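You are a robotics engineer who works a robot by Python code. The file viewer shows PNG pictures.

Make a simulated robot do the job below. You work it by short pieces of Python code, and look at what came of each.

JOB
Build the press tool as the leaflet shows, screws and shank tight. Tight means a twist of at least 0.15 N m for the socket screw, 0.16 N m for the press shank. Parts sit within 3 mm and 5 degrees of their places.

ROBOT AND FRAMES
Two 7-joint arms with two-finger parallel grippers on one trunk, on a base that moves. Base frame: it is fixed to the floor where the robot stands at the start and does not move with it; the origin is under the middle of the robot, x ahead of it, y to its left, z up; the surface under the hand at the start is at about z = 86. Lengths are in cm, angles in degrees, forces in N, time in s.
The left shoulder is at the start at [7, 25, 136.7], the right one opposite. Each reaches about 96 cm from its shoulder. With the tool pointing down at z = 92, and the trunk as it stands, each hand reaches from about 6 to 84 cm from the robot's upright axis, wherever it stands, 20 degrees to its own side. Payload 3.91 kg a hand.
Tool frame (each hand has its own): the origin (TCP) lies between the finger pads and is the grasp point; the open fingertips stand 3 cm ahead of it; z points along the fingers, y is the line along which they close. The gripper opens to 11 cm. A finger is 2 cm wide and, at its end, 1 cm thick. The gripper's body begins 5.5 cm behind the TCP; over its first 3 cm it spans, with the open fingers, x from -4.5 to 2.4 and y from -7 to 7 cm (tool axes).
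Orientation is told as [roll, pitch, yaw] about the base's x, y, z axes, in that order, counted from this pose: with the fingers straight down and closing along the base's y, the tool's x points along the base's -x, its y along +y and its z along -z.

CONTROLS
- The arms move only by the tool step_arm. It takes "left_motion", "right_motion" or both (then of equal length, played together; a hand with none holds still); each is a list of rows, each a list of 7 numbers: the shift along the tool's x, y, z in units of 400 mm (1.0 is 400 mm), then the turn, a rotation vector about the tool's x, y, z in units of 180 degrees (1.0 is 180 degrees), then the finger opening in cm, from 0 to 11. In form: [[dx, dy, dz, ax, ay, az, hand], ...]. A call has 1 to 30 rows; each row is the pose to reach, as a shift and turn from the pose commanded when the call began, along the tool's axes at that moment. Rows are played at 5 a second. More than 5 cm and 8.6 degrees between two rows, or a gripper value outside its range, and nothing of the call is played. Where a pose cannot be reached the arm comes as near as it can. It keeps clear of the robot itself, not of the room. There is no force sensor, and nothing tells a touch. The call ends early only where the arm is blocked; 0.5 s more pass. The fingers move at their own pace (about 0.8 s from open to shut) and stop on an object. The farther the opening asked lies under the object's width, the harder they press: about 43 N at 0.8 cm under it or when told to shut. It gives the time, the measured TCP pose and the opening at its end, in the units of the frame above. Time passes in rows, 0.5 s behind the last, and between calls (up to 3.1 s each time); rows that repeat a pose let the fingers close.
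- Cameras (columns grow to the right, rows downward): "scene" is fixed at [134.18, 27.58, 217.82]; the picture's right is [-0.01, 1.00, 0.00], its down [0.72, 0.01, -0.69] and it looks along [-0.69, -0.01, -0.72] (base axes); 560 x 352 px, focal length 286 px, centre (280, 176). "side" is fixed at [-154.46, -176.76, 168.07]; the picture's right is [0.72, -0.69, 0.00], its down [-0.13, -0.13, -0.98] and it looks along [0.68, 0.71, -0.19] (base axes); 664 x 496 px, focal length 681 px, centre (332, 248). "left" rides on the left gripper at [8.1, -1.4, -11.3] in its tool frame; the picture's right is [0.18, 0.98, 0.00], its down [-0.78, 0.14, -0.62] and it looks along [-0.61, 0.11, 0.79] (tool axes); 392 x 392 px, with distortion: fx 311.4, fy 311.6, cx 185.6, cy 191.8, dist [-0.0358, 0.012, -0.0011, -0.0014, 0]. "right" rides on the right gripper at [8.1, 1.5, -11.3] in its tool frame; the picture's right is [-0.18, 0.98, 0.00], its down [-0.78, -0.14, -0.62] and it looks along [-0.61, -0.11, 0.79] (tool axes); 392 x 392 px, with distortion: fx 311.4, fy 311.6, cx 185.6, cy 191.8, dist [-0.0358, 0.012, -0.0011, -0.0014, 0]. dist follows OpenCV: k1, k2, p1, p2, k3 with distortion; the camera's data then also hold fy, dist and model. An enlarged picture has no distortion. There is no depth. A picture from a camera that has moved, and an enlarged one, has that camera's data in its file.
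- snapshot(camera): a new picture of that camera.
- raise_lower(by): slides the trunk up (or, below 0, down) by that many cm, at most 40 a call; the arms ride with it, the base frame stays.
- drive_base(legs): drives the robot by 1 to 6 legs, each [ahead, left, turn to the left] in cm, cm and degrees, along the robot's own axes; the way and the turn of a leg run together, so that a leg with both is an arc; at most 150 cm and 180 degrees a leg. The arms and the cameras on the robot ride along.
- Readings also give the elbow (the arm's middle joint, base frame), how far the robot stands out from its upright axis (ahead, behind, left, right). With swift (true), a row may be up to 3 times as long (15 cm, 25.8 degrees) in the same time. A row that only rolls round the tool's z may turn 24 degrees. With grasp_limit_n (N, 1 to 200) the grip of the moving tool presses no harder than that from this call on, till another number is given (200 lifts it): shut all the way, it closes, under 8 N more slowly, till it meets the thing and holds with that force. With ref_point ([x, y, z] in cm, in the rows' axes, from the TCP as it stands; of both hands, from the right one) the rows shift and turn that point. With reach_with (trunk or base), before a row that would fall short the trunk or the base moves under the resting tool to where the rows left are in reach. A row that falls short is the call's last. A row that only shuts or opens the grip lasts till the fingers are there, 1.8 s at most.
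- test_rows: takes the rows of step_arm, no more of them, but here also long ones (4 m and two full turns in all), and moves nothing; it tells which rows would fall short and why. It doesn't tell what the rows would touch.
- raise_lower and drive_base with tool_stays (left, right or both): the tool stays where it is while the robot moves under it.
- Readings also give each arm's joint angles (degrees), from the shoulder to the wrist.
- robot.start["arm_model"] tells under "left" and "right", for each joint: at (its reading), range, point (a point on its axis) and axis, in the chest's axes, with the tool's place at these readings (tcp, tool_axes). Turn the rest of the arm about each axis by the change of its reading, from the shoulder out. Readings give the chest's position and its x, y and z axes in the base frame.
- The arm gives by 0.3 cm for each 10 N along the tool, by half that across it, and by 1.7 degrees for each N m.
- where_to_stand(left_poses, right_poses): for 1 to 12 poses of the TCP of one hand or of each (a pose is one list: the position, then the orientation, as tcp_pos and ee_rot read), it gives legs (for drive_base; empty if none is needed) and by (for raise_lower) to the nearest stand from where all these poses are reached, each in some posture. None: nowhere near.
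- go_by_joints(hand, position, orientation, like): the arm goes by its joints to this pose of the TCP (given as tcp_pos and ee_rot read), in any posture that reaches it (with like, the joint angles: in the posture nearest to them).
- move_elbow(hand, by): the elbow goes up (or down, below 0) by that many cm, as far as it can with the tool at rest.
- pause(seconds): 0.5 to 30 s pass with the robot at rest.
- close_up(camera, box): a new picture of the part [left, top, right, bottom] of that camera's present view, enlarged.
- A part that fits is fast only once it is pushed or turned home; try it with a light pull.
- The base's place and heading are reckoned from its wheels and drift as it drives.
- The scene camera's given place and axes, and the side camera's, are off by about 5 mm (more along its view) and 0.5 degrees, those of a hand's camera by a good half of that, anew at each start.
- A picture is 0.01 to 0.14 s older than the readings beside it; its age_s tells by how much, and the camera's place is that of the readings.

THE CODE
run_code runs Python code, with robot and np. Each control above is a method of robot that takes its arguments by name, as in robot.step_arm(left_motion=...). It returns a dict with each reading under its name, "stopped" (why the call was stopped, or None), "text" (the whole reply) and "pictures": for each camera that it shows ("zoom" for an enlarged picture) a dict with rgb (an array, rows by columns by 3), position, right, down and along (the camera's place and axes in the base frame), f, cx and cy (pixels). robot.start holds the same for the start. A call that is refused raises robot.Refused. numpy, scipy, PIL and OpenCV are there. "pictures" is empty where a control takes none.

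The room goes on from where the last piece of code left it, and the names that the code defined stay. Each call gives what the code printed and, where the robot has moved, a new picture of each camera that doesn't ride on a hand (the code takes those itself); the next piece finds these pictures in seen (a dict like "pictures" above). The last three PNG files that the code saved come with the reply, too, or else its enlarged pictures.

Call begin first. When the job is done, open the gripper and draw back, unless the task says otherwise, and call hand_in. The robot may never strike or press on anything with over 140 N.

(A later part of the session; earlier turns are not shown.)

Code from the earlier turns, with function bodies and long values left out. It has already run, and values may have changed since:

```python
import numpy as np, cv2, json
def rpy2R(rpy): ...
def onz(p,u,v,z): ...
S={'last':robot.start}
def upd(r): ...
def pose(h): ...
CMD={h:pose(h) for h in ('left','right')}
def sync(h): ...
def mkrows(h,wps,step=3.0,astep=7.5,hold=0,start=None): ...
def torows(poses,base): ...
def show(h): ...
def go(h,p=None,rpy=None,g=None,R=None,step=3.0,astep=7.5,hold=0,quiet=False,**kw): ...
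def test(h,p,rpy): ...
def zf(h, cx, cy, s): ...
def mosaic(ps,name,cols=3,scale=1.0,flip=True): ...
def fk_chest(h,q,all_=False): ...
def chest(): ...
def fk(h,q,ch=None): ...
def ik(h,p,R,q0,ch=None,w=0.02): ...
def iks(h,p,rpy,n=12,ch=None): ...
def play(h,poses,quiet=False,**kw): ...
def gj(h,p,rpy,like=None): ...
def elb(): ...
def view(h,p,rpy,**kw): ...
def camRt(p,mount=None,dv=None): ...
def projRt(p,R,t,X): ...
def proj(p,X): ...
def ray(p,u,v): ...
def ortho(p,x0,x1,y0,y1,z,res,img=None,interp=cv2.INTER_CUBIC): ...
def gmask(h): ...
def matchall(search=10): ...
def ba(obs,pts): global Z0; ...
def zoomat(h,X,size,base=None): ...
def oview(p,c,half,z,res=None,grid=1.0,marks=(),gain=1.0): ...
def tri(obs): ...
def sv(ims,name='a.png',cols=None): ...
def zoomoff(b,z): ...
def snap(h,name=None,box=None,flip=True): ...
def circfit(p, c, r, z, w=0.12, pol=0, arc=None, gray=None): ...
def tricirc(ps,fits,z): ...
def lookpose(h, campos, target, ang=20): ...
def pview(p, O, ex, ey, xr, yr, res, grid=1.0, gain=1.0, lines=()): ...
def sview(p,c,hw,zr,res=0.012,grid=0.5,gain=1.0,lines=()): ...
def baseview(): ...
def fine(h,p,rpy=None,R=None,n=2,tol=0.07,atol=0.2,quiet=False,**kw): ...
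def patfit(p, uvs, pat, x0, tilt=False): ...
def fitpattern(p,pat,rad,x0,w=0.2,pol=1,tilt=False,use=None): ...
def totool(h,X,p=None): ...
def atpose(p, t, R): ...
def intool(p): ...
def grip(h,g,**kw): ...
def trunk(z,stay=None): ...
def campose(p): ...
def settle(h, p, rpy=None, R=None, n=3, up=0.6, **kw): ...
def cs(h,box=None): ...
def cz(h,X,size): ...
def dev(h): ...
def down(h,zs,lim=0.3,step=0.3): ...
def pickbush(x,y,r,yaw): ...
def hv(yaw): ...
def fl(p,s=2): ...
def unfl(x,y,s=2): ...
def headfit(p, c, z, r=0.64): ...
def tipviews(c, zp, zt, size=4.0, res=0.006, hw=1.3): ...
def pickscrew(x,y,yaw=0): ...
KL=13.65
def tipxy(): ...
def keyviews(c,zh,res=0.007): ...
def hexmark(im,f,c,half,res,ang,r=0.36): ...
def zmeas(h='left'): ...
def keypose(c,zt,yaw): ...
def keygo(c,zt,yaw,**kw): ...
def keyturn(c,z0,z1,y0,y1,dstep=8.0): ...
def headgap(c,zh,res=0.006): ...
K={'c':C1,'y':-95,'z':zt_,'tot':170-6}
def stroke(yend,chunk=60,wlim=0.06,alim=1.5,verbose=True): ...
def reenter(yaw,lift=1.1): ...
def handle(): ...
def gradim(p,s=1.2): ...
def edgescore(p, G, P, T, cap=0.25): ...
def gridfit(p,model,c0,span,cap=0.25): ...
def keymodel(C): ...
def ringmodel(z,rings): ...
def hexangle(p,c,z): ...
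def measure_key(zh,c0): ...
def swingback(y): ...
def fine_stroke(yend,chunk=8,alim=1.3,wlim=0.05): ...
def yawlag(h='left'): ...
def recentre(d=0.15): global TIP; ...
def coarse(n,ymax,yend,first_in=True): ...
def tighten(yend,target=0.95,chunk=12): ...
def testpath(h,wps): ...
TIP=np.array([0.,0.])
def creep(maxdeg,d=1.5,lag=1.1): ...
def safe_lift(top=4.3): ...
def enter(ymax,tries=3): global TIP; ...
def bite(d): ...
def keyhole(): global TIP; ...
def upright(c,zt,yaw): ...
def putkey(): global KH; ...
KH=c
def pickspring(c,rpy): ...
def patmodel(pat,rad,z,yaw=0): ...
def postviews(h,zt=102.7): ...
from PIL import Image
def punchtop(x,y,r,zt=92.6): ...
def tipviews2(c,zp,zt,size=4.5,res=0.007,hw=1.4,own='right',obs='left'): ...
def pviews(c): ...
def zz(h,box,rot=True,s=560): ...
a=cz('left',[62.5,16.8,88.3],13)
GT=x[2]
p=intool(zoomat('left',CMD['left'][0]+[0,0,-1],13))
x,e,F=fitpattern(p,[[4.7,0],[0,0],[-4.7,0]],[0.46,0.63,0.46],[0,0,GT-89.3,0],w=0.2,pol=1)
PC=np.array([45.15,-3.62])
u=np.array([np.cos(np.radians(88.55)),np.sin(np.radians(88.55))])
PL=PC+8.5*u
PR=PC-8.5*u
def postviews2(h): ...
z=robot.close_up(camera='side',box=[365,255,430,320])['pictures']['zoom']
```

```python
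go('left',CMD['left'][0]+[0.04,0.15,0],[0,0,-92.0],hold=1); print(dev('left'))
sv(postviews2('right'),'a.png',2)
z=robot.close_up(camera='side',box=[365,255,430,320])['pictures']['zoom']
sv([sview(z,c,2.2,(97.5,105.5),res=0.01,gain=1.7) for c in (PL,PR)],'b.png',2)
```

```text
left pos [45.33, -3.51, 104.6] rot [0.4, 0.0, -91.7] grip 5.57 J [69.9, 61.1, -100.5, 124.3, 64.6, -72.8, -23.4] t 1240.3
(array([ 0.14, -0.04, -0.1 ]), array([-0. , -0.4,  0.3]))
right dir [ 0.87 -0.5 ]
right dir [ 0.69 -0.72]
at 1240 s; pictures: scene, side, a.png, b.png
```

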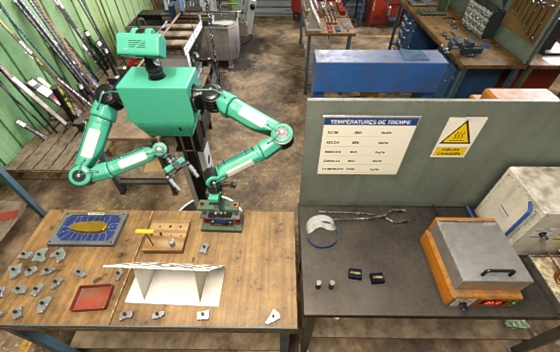

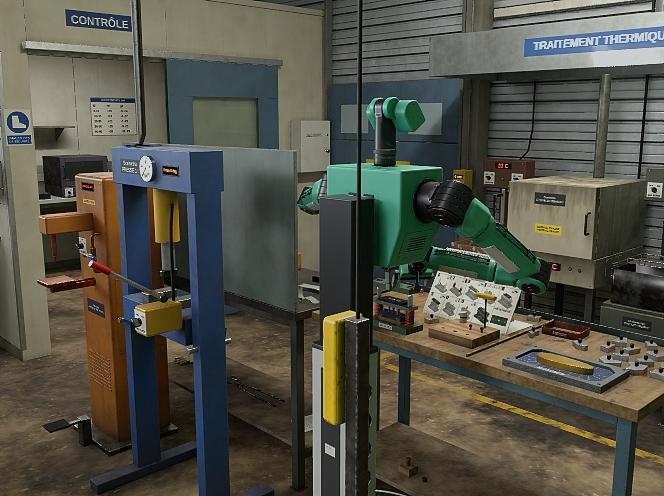

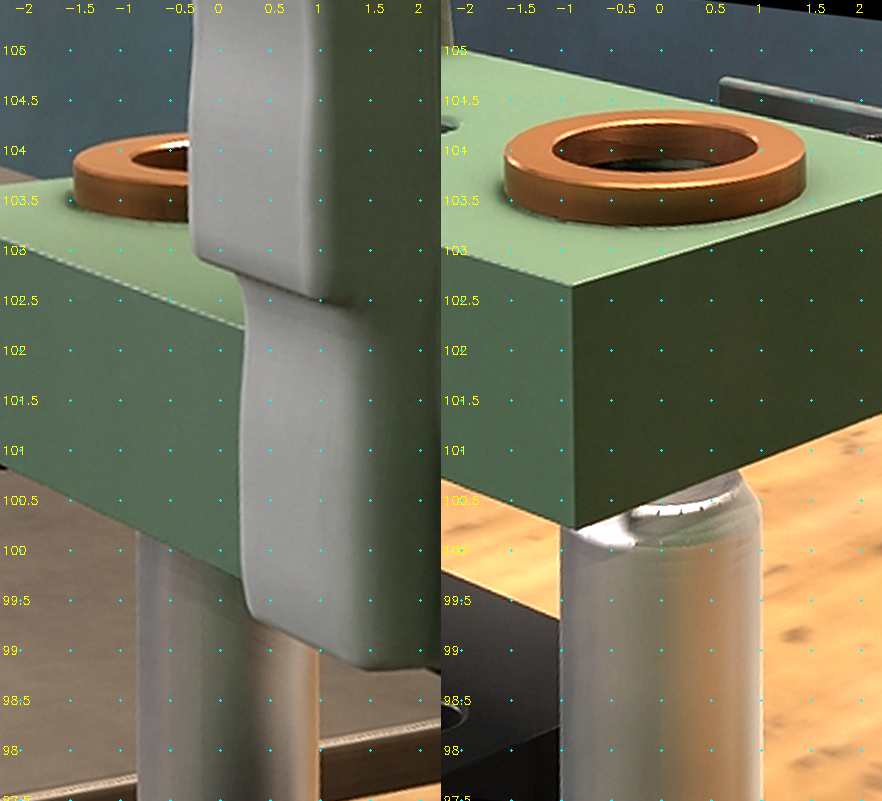

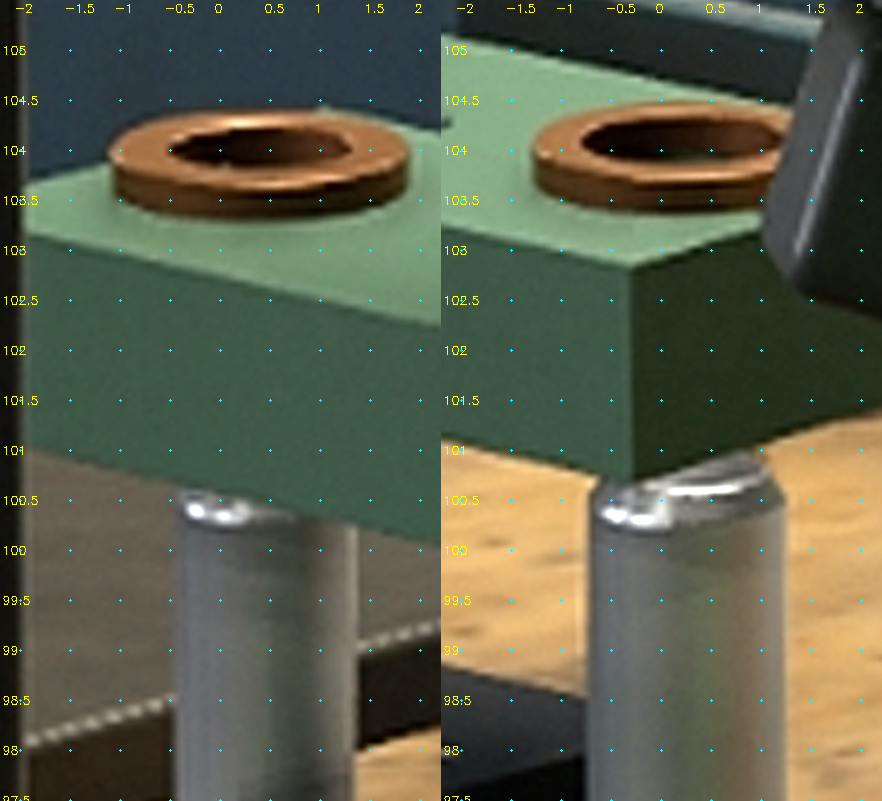

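```python
go('left',CMD['left'][0]+[0.04,-0.03,0],quiet=True)
ok=down('left',[104.2,103.9,103.65,103.4,103.0,102.4,101.8,101.2,100.8,100.55,100.4],lim=0.25,step=0.3); show('left')
o=zoomat('right',[45.2,-3.7,98.5],18)
Image.fromarray(np.ascontiguousarray(o['rgb'][::-1,::-1])).resize((900,900),Image.LANCZOS).save('b.png')
z=robot.close_up(camera='side',box=[365,270,435,335])['pictures']['zoom']; Image.fromarray(z['rgb']).save('c.png')
```

```text
104.2 [ 0.13 -0.01 -0.03] [-0.  -0.4  0.3]
103.9 [ 0.09  0.   -0.02] [-0.  -0.4  0.3]
103.65 [ 0.08 -0.05  0.01] [-0.1 -0.2  0.5]
103.4 [-0.12 -0.05  0.  ] [-0.1 -0.1  0.3]
103.0 [-0.04 -0.08  0.07] [ 0.  -0.   0.3]
102.4 [-0.09 -0.09  0.  ] [ 0.  -0.   0.3]
101.8 [-0.11 -0.12 -0.02] [ 0.  -0.   0.3]
101.2 [-0.03  0.   -0.07] [ 0.  -0.   0.3]
100.8 [ 0.   -0.02 -0.01] [0.2 0.1 0.3]
100.55 [-0.05 -0.16  0.07] [0.2 0.1 0.3]
100.4 [-0.05 -0.16  0.21] [0.2 0.2 0.3]
left pos [45.18, -3.66, 100.61] rot [-0.2, 0.2, -91.7] grip 5.57 J [66.0, 58.8, -101.7, 120.0, 61.5, -69.6, -23.8] t 1247.7
at 1248 s; pictures: scene, side, b.png, c.png
```

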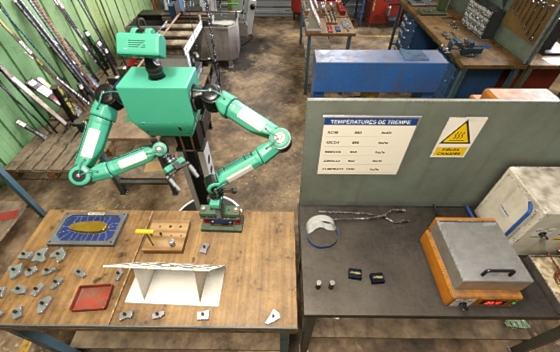

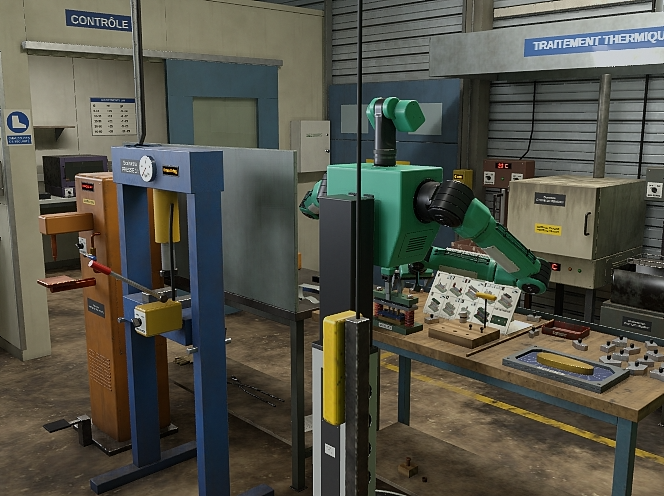

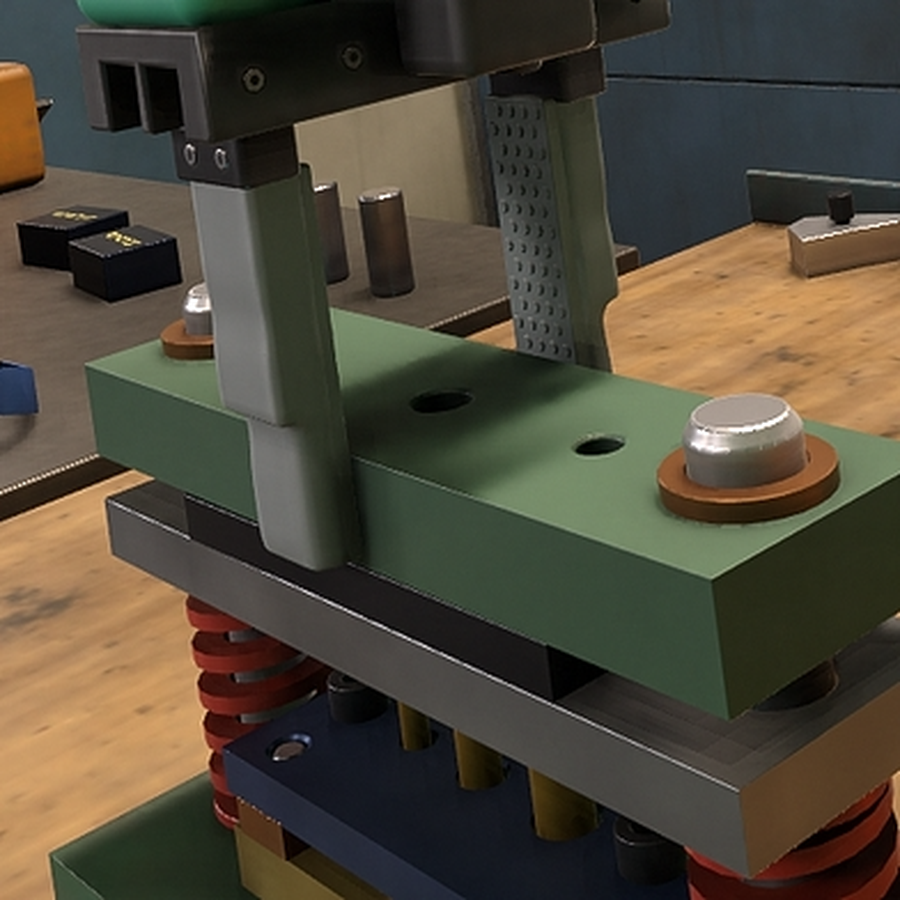

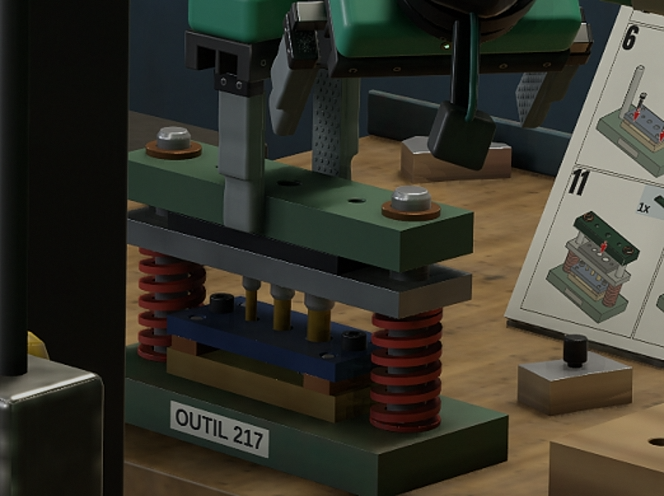

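```python
grip('left',7.5)
go('left',CMD['left'][0]+[0,0,6],step=1.5)
settle('left',[45.15,-3.62,106.5],[0,0,-91.45])
a=cz('left',[45.2,-3.7,99.6],14)
x,e,F=fitpattern(a,[[4.7,0],[0,0],[-4.7,0]],[0.46,0.63,0.46],[45.15,-3.62,99.6,88.5],w=0.2,pol=1); print(x.round(3),e,np.round(F,3)); TP=x.copy()
sv([oview(a,[45.2,-3.7],(3.5,7.5),x[2],res=0.014,gain=1.5)],'a.png',1)
print({k:v for k,v in K.items()},TIP,KL,KH)
```

```text
grip left 7.48 [45.32, -3.59, 100.44] [0.2, 0.0, -91.7]
left pos [45.23, -3.35, 106.44] rot [0.2, 0.0, -91.7] grip 7.48 J [70.4, 61.8, -98.2, 125.3, 66.6, -75.0, -24.2] t 1249.9
settle [-0.   -0.04  0.01] [ 0.03 -0.15  0.22] left pos [45.14, -3.63, 106.54] rot [0.2, 0.0, -91.2] grip 7.48 J [70.2, 61.7, -98.0, 125.4, 66.7, -75.2, -23.6] t 1252.0
[45.153 -3.644 99.561 88.059] 0.048112690848086385 [[ 4.5313e+01  1.0520e+00  4.3700e-01  9.0000e-03]
 [ 4.5152e+01 -3.6410e+00  6.0800e-01  9.0000e-03]
 [ 4.4995e+01 -8.3440e+00  4.3400e-01  1.3000e-02]]
{'c': array([45.165,  1.15 ]), 'y': np.float64(22.5), 'z': 91.93, 'tot': 5.5, 'a0': -0.93, 'w0': 1.86} [-0.09 -0.26] 13.65 [ 60.125 -36.13 ]
at 1252 s; pictures: scene, side, a.png
```

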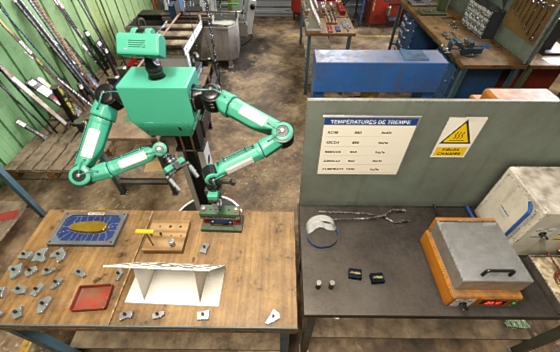

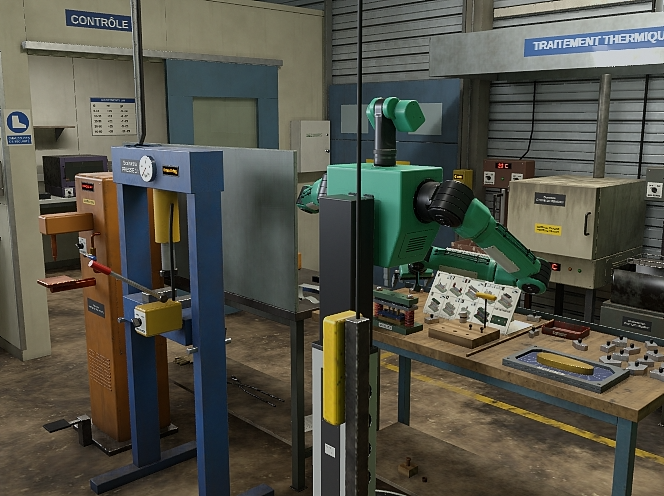

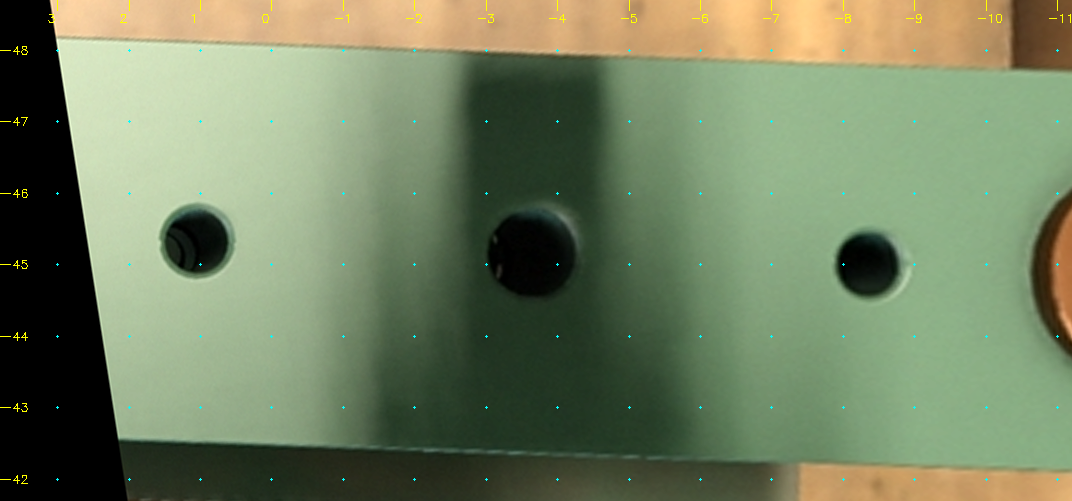

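```python
SL=np.array([45.31,1.05]); SR=np.array([45.0,-8.34]); SC=np.array([45.15,-3.64])
RS=[0,-8,0]; Rs=rpy2R(RS); print(Rs[:,2])
def spose(c,z): return np.array([c[0],c[1],z])-Rs[:,2]*2.25   # head top at z
print(testpath('left',[([47,-6,112],[0,0,-45]),([52,-15,112],RS),([54.2,-33.75,112],RS),(spose([54.5,-33.75],91.45),RS),(spose([54.5,-38.75],91.45),RS)]))
go('left',[45.15,-3.62,112],quiet=True); go('left',[52,-12,112],RS,g=2.6); print(elb())
go('left',spose([54.5,-33.75],109),RS); print(elb())
settle('left',spose([54.5,-33.75],98.5),RS)
z=robot.close_up(camera='side',box=[425,260,510,345])['pictures']['zoom']; Image.fromarray(z['rgb']).save('c.png')
b=cs('left'); Image.fromarray(np.ascontiguousarray(b['rgb'][::-1,::-1])).resize((784,784)).save('b.png')
a=cz('left',[54.5,-33.75,91.4],3.5); f=headfit(a,(54.5,-33.75),91.45); print(f)
sv([oview(a,(54.5,-33.75),1.2,91.45,res=0.008,grid=0.5,marks=[f[:3],(f[0],f[1],.65)],gain=1.6)],'a.png')
```

```text
[ 0.1391731   0.         -0.99026807]
every row is in reach
left pos [52.06, -11.96, 112.01] rot [0.1, -8.0, -0.1] grip 2.59 J [70.0, 48.2, -86.6, 121.2, 64.7, -84.9, 73.8] t 1256.2
(array([ 36.54,  22.71, 133.57]), 16.7)
left pos [54.23, -33.74, 111.07] rot [0.2, -8.0, -0.1] grip 2.59 J [70.3, 15.7, -87.5, 102.3, 62.7, -90.7, 85.8] t 1258.9
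(array([ 47.01,   2.94, 129.86]), 38.7)
settle [ 0.13  0.1  -0.12] [ 0.21  0.03 -0.11] left pos [54.1, -33.78, 100.73] rot [0.2, -8.0, -0.1] grip 2.59 J [63.5, 14.6, -93.7, 95.0, 55.1, -81.7, 84.2] t 1261.6
[ 5.45413636e+01 -3.36938977e+01  3.80229298e-01  2.57669667e-03]
at 1262 s; pictures: scene, side, c.png, b.png, a.png
```

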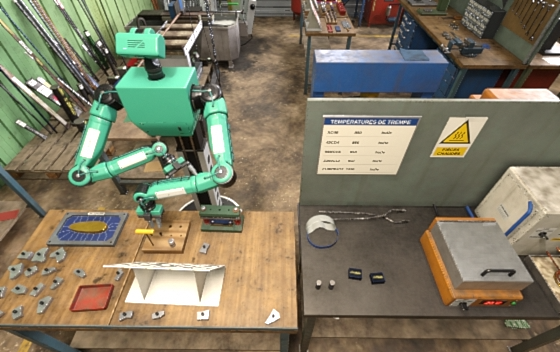

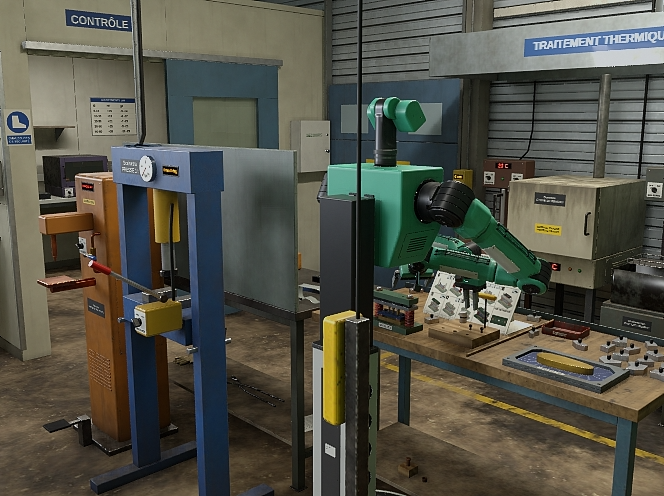

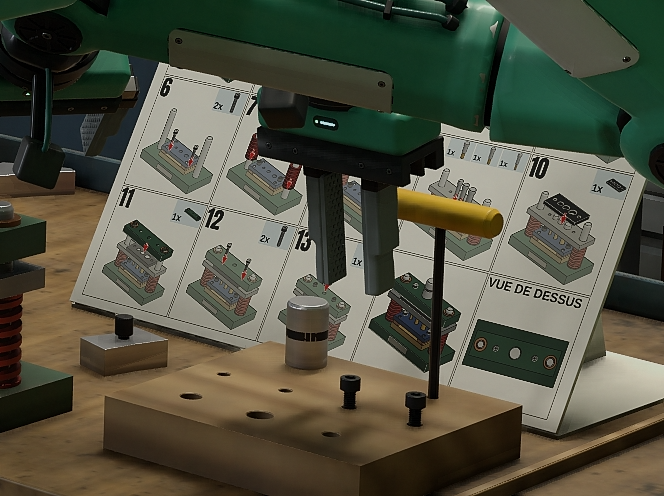

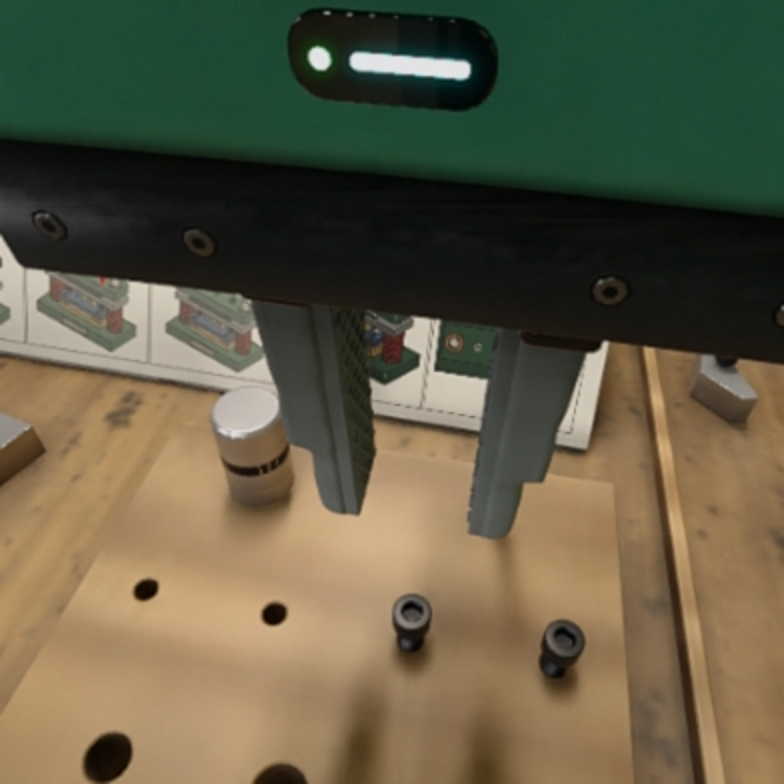

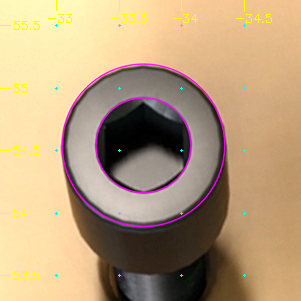

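```python
def pickscrew2(x,y):
    go('left',spose([x,y],93.6),RS,step=1.5,quiet=True)
    a=cz('left',[x,y,91.4],3.5); f=headfit(a,(x,y),91.45); print(f,dev('left'))
    assert np.hypot(f[0]-x,f[1]-y)<0.3 and abs(f[2]-0.378)<0.03
    go('left',spose(f,91.45),step=1)
    z=robot.close_up(camera='side',box=[425,260,510,345])['pictures']['zoom']; Image.fromarray(z['rgb']).save('c.png')
    grip('left',0,grasp_limit_n=30)
    go('left',CMD['left'][0]+[0,0,4],step=0.7,quiet=True); go('left',spose(f,110))
pickscrew2(54.54,-33.69)
go('left',[52,-12,112],RS,quiet=True); go('left',spose(SL,109),RS); print(elb())
settle('left',spose(SL,99.56+0.5+4.8),RS); print(elb())
sv(tipviews(SL,99.56,100.1),'a.png',2)
```

```text
[ 5.46299626e+01 -3.36271206e+01  3.84475869e-01  1.78898702e-03] (array([ 0.04, -0.02, -0.02]), array([ 0.2,  0.1, -0.1]))
left pos [54.34, -33.8, 93.61] rot [0.2, -8.0, -0.1] grip 2.59 J [58.7, 13.0, -96.6, 87.6, 50.9, -75.4, 82.2] t 1263.8
grip left 1.15 [54.35, -33.8, 93.63] [-0.2, -8.1, 0.2]
left pos [54.28, -33.65, 112.24] rot [-0.2, -8.1, 0.2] grip 1.15 J [71.6, 16.0, -87.3, 103.1, 63.9, -91.0, 86.6] t 1267.8
left pos [44.75, 0.98, 111.17] rot [-0.2, -8.1, 0.2] grip 1.15 J [65.9, 72.8, -87.7, 132.3, 63.1, -75.7, 63.0] t 1272.2
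(array([ 22.76,  31.75, 137.24]), 11.0)
settle [-0.23 -0.02 -0.13] [-0.18 -0.1   0.17] left pos [45.14, 0.89, 107.06] rot [-0.2, -8.1, 0.2] grip 1.15 J [61.8, 70.9, -89.4, 129.0, 58.3, -72.1, 63.5] t 1275.4
(array([ 23.17,  31.31, 135.61]), 11.0)
right dir [ 0.12 -0.99]
right dir [ 0.84 -0.54]
at 1275 s; pictures: scene, side, c.png, a.png
```

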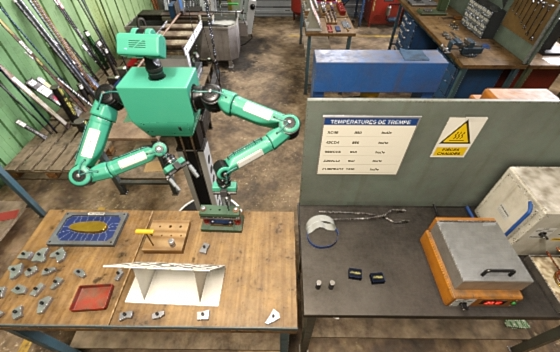

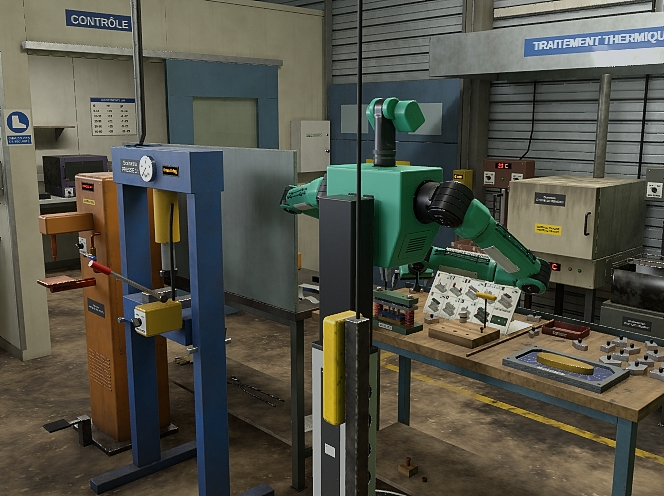

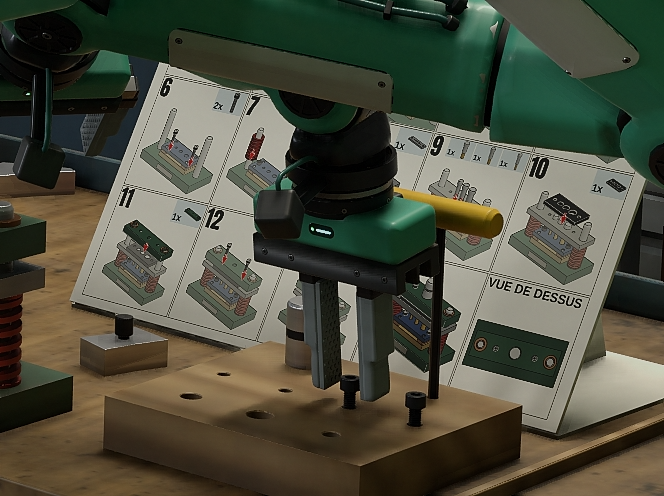

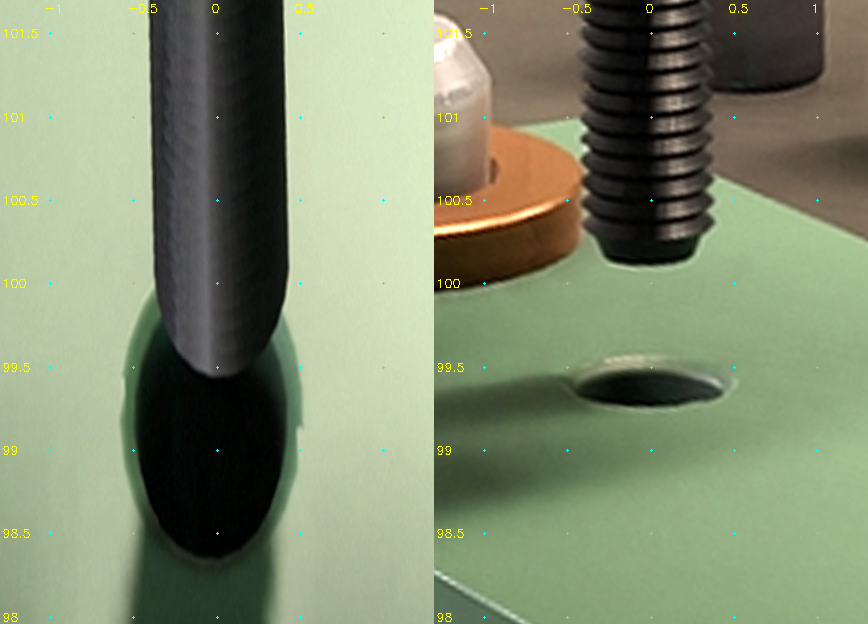

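```python
go('left',CMD['left'][0]+[0.04,0.05,0],quiet=True); z0=CMD['left'][0][2]; print(z0)
ok=down('left',z0-np.array([0.6,1.0,1.6,2.4,2.9,3.2,3.6,3.9,4.1,4.25]),lim=0.2,step=0.3); show('left')
o=zoomat('right',[*SL,100.3],5)
sv([sview(o,SL,2.0,(98.5,102.5),res=0.008,gain=1.5)],'a.png')
```

```text
107.08810315466853
106.49 [-0.03 -0.01  0.04] [-0.2 -0.1  0.2]
106.09 [ 0.05 -0.08 -0.02] [-0.2 -0.1  0.2]
105.49 [ 0.1  -0.01 -0.08] [-0.2 -0.1  0.2]
104.69 [ 0.13 -0.1   0.04] [-0.2 -0.1  0.2]
104.19 [ 0.17 -0.03  0.14] [-0.2 -0.1  0.2]
103.89 [0.13 0.1  0.  ] [-0.2 -0.1  0.2]
103.49 [ 0.13 -0.02  0.02] [-0.2 -0.1  0.2]
103.19 [ 0.12 -0.09  0.05] [-0.2 -0.1  0.2]
102.99 [0.13 0.   0.13] [-0.2 -0.1  0.2]
102.84 [ 0.17 -0.04  0.08] [-0.2 -0.2  0.2]
left pos [45.21, 1.06, 102.92] rot [-0.2, -8.2, 0.2] grip 1.15 J [58.9, 68.7, -92.6, 125.2, 53.6, -67.8, 64.6] t 1282.2
at 1282 s; pictures: scene, side, a.png
```

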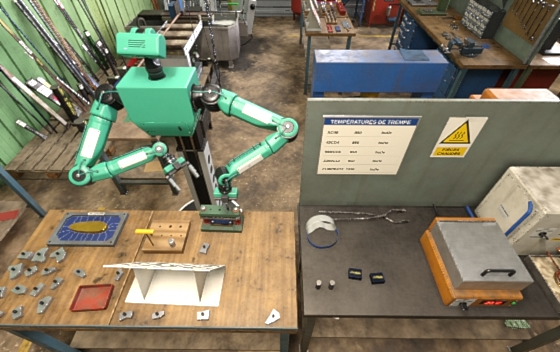

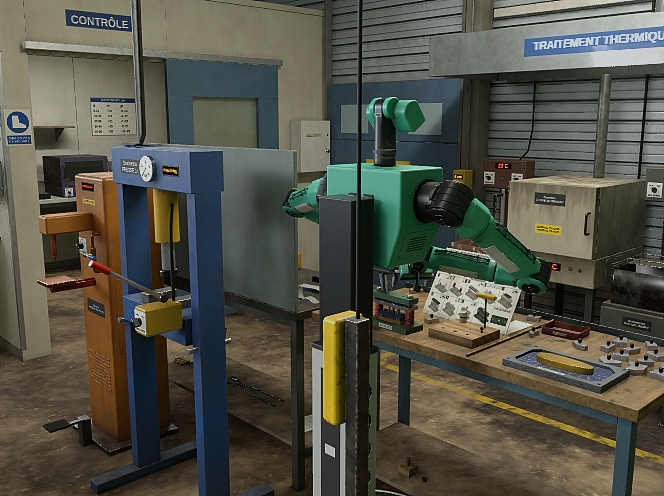

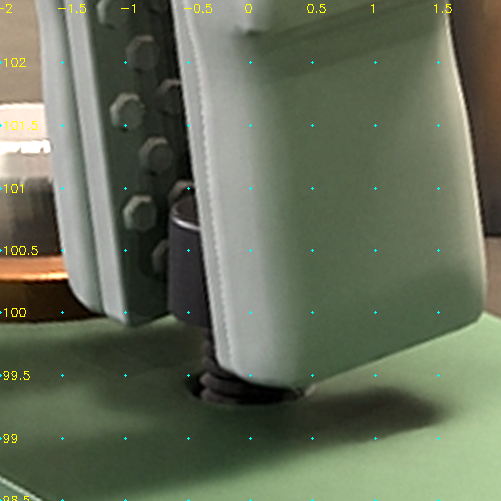

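```python
grip('left',2.4)
go('left',CMD['left'][0]+[0,0,3],step=1,quiet=True)
g1=headgap(SL,101.0)
go('left',[46,-1,112],RS,g=2.6,quiet=True); go('left',[52,-12,112],RS,quiet=True)
go('left',spose([54.55,-38.7],109),RS,quiet=True)
settle('left',spose([54.55,-38.7],97),RS)
pickscrew2(54.55,-38.7)
go('left',[52,-15,112],RS,quiet=True); go('left',spose(SR,109),RS); print(elb())
settle('left',spose(SR,99.56+0.5+4.8),RS); print(elb())
sv(tipviews(SR,99.56,100.1)+[g1],'a.png',3)
```

```text
grip left 2.38 [45.19, 1.18, 103.04] [0.5, -8.0, 0.2]
settle [ 0.12 -0.01 -0.04] [ 0.17 -0.04  0.07] left pos [54.2, -38.85, 99.17] rot [0.1, -8.0, 0.0] grip 2.58 J [62.2, 7.4, -94.1, 87.7, 54.2, -81.2, 84.9] t 1293.4
[ 5.45712752e+01 -3.86812217e+01  3.83444435e-01  2.13880256e-03] (array([-0.01, -0.07, -0.09]), array([ 0.1, -0. ,  0. ]))
left pos [54.31, -38.71, 93.68] rot [0.2, -7.9, 0.1] grip 2.58 J [58.5, 6.0, -96.6, 81.6, 51.2, -76.0, 83.3] t 1295.3
grip left 1.18 [54.33, -38.72, 93.72] [0.0, -7.9, 0.2]
left pos [54.26, -38.59, 112.12] rot [0.0, -7.9, 0.2] grip 1.18 J [71.3, 8.9, -87.3, 97.1, 63.5, -91.7, 87.6] t 1299.7
left pos [44.78, -8.27, 111.21] rot [-0.1, -7.9, 0.2] grip 1.18 J [66.1, 57.8, -88.1, 133.2, 60.3, -83.6, 77.1] t 1303.7
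(array([ 31.27,  26.98, 133.8 ]), 12.0)
settle [-0.02  0.05 -0.06] [-0.1   0.07  0.17] left pos [44.58, -8.25, 107.02] rot [-0.1, -7.8, -0.3] grip 1.18 J [61.8, 56.8, -90.2, 130.2, 54.9, -80.1, 76.4] t 1306.3
(array([ 30.85,  26.59, 131.9 ]), 12.4)
right dir [ 0.12 -0.99]
right dir [ 0.75 -0.66]
at 1306 s; pictures: scene, side, c.png, a.png
```

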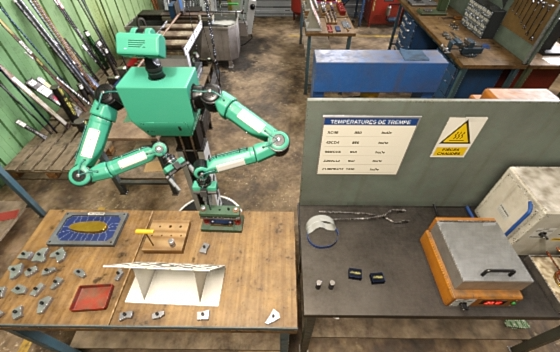

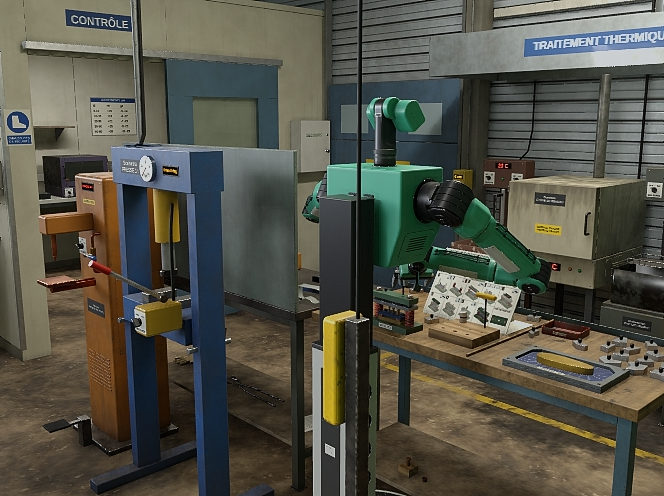

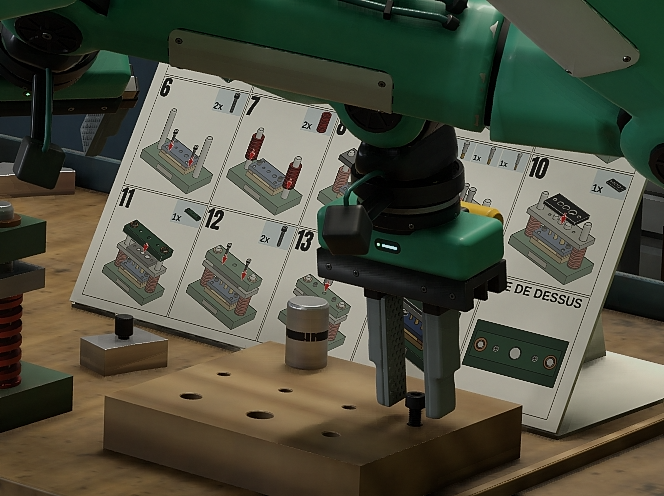

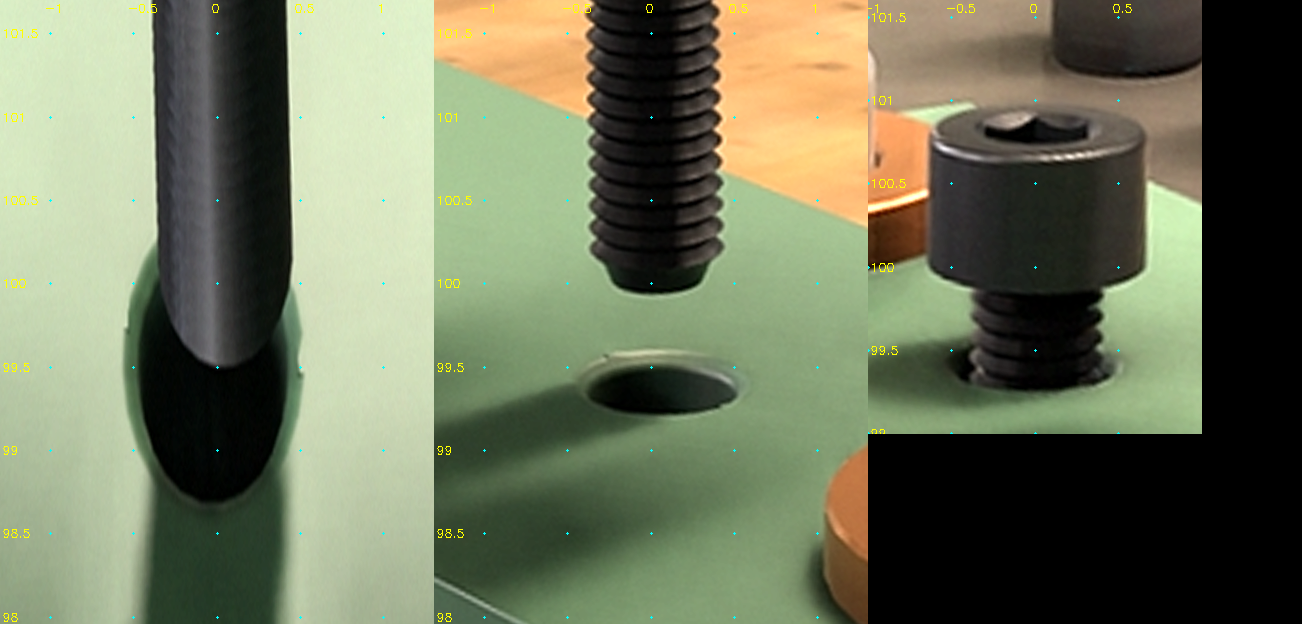

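```python
go('left',CMD['left'][0]+[0.12,0.08,0],quiet=True); z0=CMD['left'][0][2]; print(z0)
ok=down('left',z0-np.array([0.5,0.9,1.6,2.4,2.8,3.1,3.5,3.8,4.0,4.1]),lim=0.22,step=0.3); show('left')
o=zoomat('right',[*SR,100.3],5)
ims=[sview(o,SR,2.0,(98.5,102.5),res=0.008,gain=1.5)]
if CMD['left'][0][2]<z0-3.7:
    grip('left',2.4)
    go('left',CMD['left'][0]+[0,0,3],step=1,quiet=True)
    ims.append(headgap(SR,101.0))
sv(ims,'a.png',2)
```

```text
107.08810315466853
106.59 [-0.06  0.08 -0.05] [-0.1  0.  -0.3]
106.19 [ 0.11 -0.08 -0.06] [-0.1  0.  -0.3]
105.49 [ 0.07 -0.01 -0.18] [ 0.   0.2 -0.2]
104.69 [ 0.04 -0.11 -0.02] [ 0.   0.2 -0.2]
104.29 [ 0.06 -0.03 -0.09] [ 0.   0.2 -0.2]
103.99 [-0.05 -0.06 -0.15] [ 0.   0.2 -0.2]
103.59 [ 0.17 -0.05 -0.14] [-0.1  0.1 -0.3]
103.29 [-0.13 -0.05 -0.11] [-0.1  0.1 -0.3]
103.09 [-0.01 -0.18 -0.06] [-0.1  0.1 -0.2]
102.99 [-0.01 -0.18  0.04] [-0.2  0.1 -0.2]
left pos [44.8, -8.44, 103.03] rot [-0.2, -7.9, -0.2] grip 1.18 J [59.2, 55.5, -93.0, 126.6, 50.6, -76.2, 76.4] t 1313.5
grip left 2.37 [44.86, -8.25, 102.9] [0.4, -7.8, -0.4]
at 1315 s; pictures: scene, side, a.png
```

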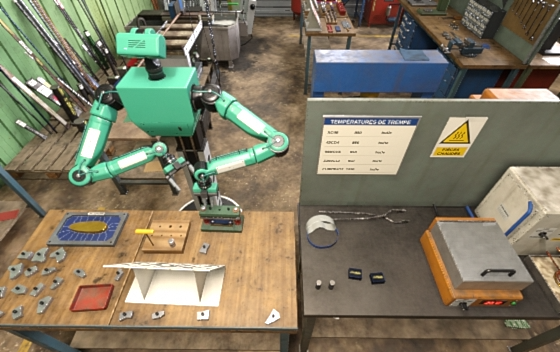

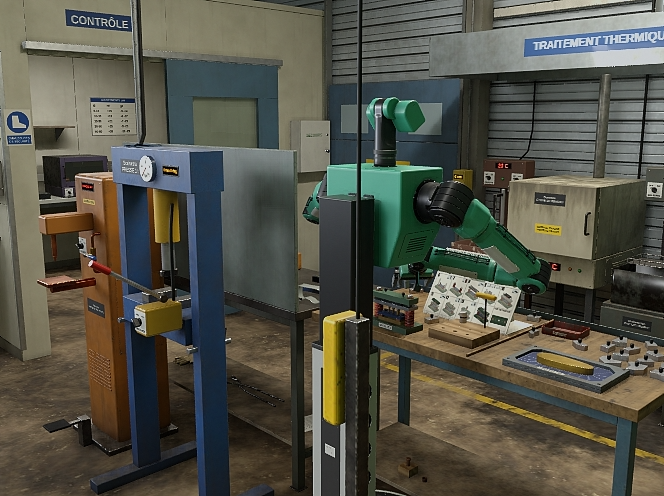

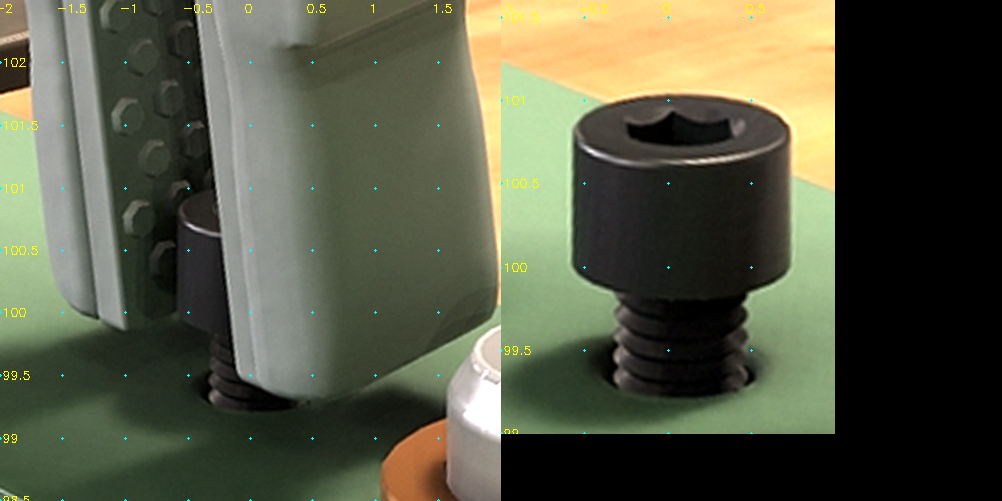

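```python
go('left',[45.5,-8.5,112],RS,g=4.0,quiet=True)
print(testpath('left',[([52,-15,113],[0,0,-30]),([60.2,-36.3,112],[0,0,-90]),([60.2,-36.3,100.55],[0,0,-90])]))
go('left',[52,-15,113],[0,0,-30],quiet=True); go('left',[60.2,-36.3,112],[0,0,-90],quiet=True)
settle('left',[60.2,-36.3,107],[0,0,-90])
a=cz('left',[60.15,-36.15,102.05],12)
sv([oview(a,[60.15,-36.15],(2.5,5.5),102.05,res=0.012,grid=0.5)],'a.png')
```

```text
every row is in reach
settle [-0.09 -0.01 -0.1 ] [ 0.29  0.18 -0.27] left pos [60.11, -36.47, 106.98] rot [0.4, -0.1, -89.9] grip 3.97 J [73.6, 9.1, -93.6, 82.1, 74.2, -81.5, -15.0] t 1322.9
at 1323 s; pictures: scene, side, a.png
```

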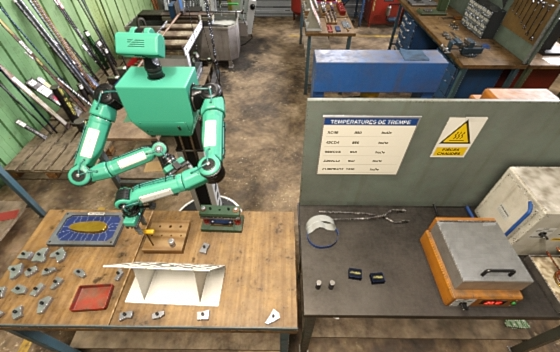

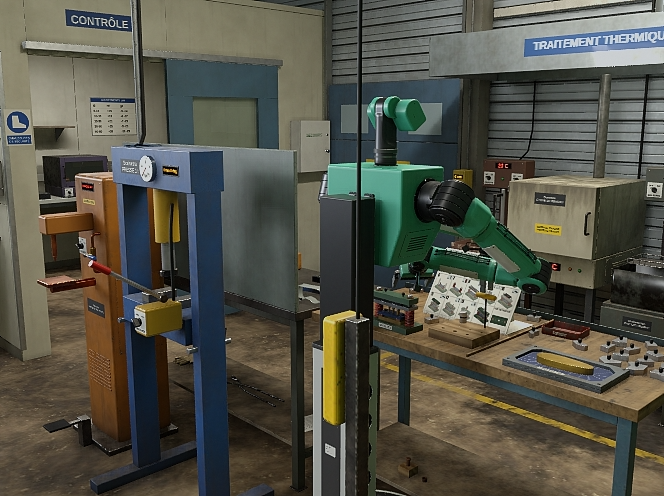

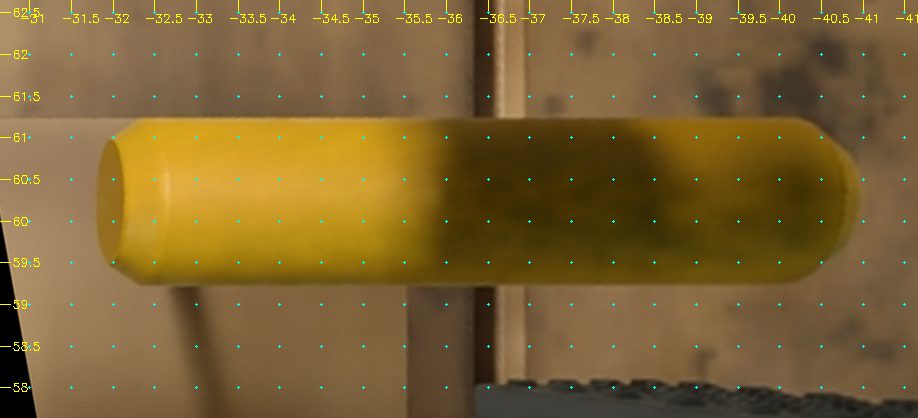

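```python
go('left',[60.24,-36.27,100.55],step=1.5)
grip('left',0,grasp_limit_n=60)
print(S['last']['left_grip_width'])
go('left',CMD['left'][0]+[0,0,4.5],step=0.7)
TIP=np.array([0.,0.]); c,im=keyhole(); hd,him=handle(); print(hd)
z=robot.close_up(camera='side',box=[440,260,525,345])['pictures']['zoom']; Image.fromarray(z['rgb']).save('c.png')
p=intool(zoomat('left',CMD['left'][0]+[0,0,-12],6))
sv([im,sview(p,[0,0],1.2,(-15.5,-10),res=0.01,gain=1.3)],'a.png',2)
```

```text
left pos [60.22, -36.41, 100.57] rot [0.3, -0.1, -89.8] grip 3.97 J [69.2, 7.6, -96.6, 76.7, 71.2, -76.3, -17.1] t 1324.3
grip left 1.86 [60.23, -36.38, 100.59] [0.2, 0.0, -89.8]
1.86
left pos [60.31, -36.41, 105.01] rot [0.2, -0.1, -89.8] grip 1.86 J [73.0, 8.7, -95.2, 80.7, 74.1, -79.5, -15.5] t 1326.8
[-0.115 -0.075] 0.8848954211315662 [ 60.055 -36.12 ] 0.8875011243276919
(-0.84,)
at 1327 s; pictures: scene, side, c.png, a.png
```

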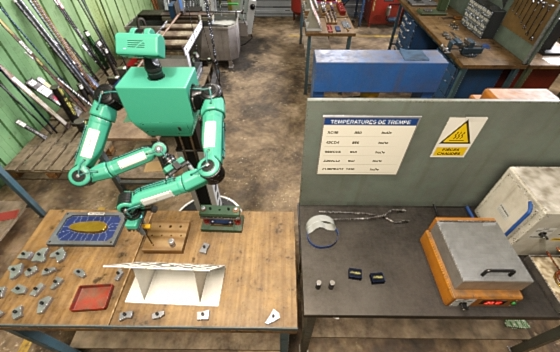

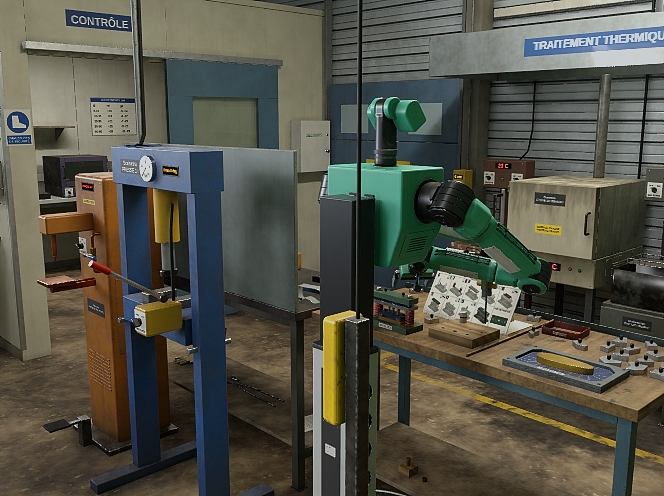

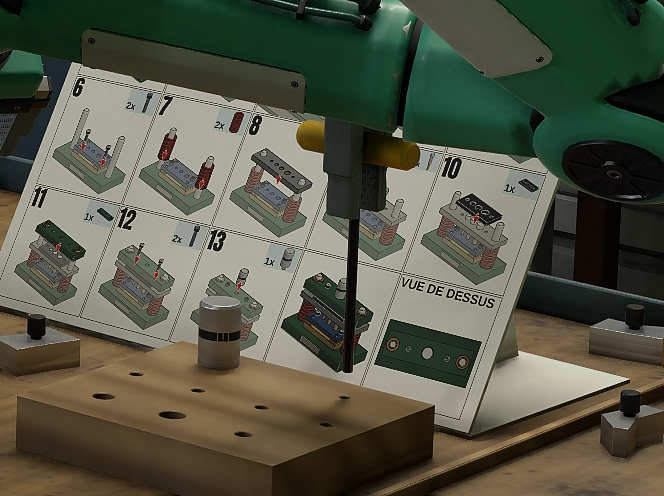

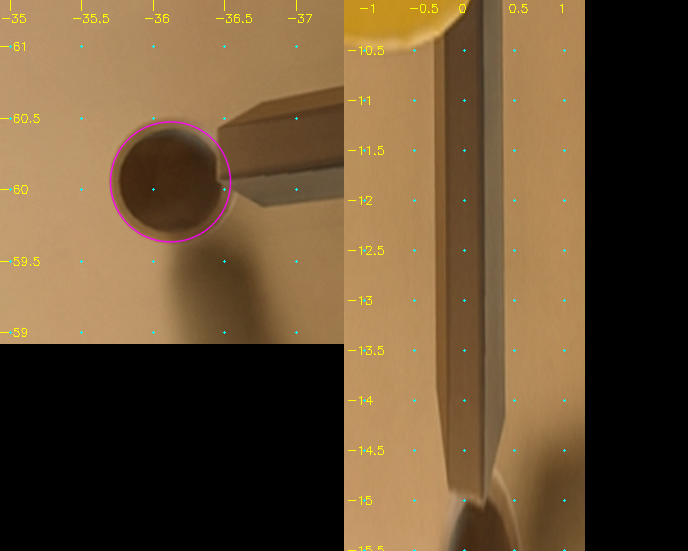

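```python
KH=np.array([60.09,-36.125])
go('left',[60.2,-36.3,111],quiet=True)
trunk(149.5,stay='right'); show('right')
go('left',[52,-15,119],[0,0,-30],quiet=True); print(elb())
K.update(c=SL.copy(),z=100.98-0.47,y=0.,tot=0,a0=-0.84,w0=1.86)
p,R=keypose(SL,K['z']+4,0); go('left',p,R=R); print(elb())
p,R=keypose(SL,K['z']+3.3,0); settle('left',p,R=R); print(elb())
for ys in ([50,100,104,108,112],[-60,-120,-170]):
    print(testpath('left',[(keypose(SL,K['z']+3.3,y)[0],[0,0,y]) for y in ys]))
t,c,a,im=measure_key(K['z']+0.47,SL); sv([im],'a.png')
```

```text
trunk None [3.48, -30.82, 149.38] [60.16, -36.38, 117.19] [33.43, -21.85, 109.8]
right pos [33.43, -21.85, 109.8] rot [-0.1, -49.7, 53.3] grip 11.0 J [46.7, 20.7, -107.6, 126.7, -6.6, -67.7, 67.5] t 1329.4
(array([ 39.33,  20.11, 140.98]), 19.9)
left pos [45.45, 1.22, 118.21] rot [0.0, 0.1, -0.1] grip 1.86 J [68.1, 70.2, -86.5, 127.5, 73.4, -81.0, 58.5] t 1333.9
(array([ 24.28,  30.85, 143.81]), 10.6)
settle [0.02 0.09 0.15] [ 0.01 -0.02 -0.11] left pos [45.42, 1.1, 117.52] rot [0.0, 0.0, -0.2] grip 1.86 J [67.3, 69.8, -86.9, 127.2, 72.4, -80.3, 58.7] t 1337.1
(array([ 24.43,  31.15, 143.61]), 10.2)
every row is in reach
every row is in reach
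tip [-0.15  -0.065] 0.96 socket [45.26   1.075] 0.99 hex 30.0 0.71
at 1337 s; pictures: scene, side, a.png
```

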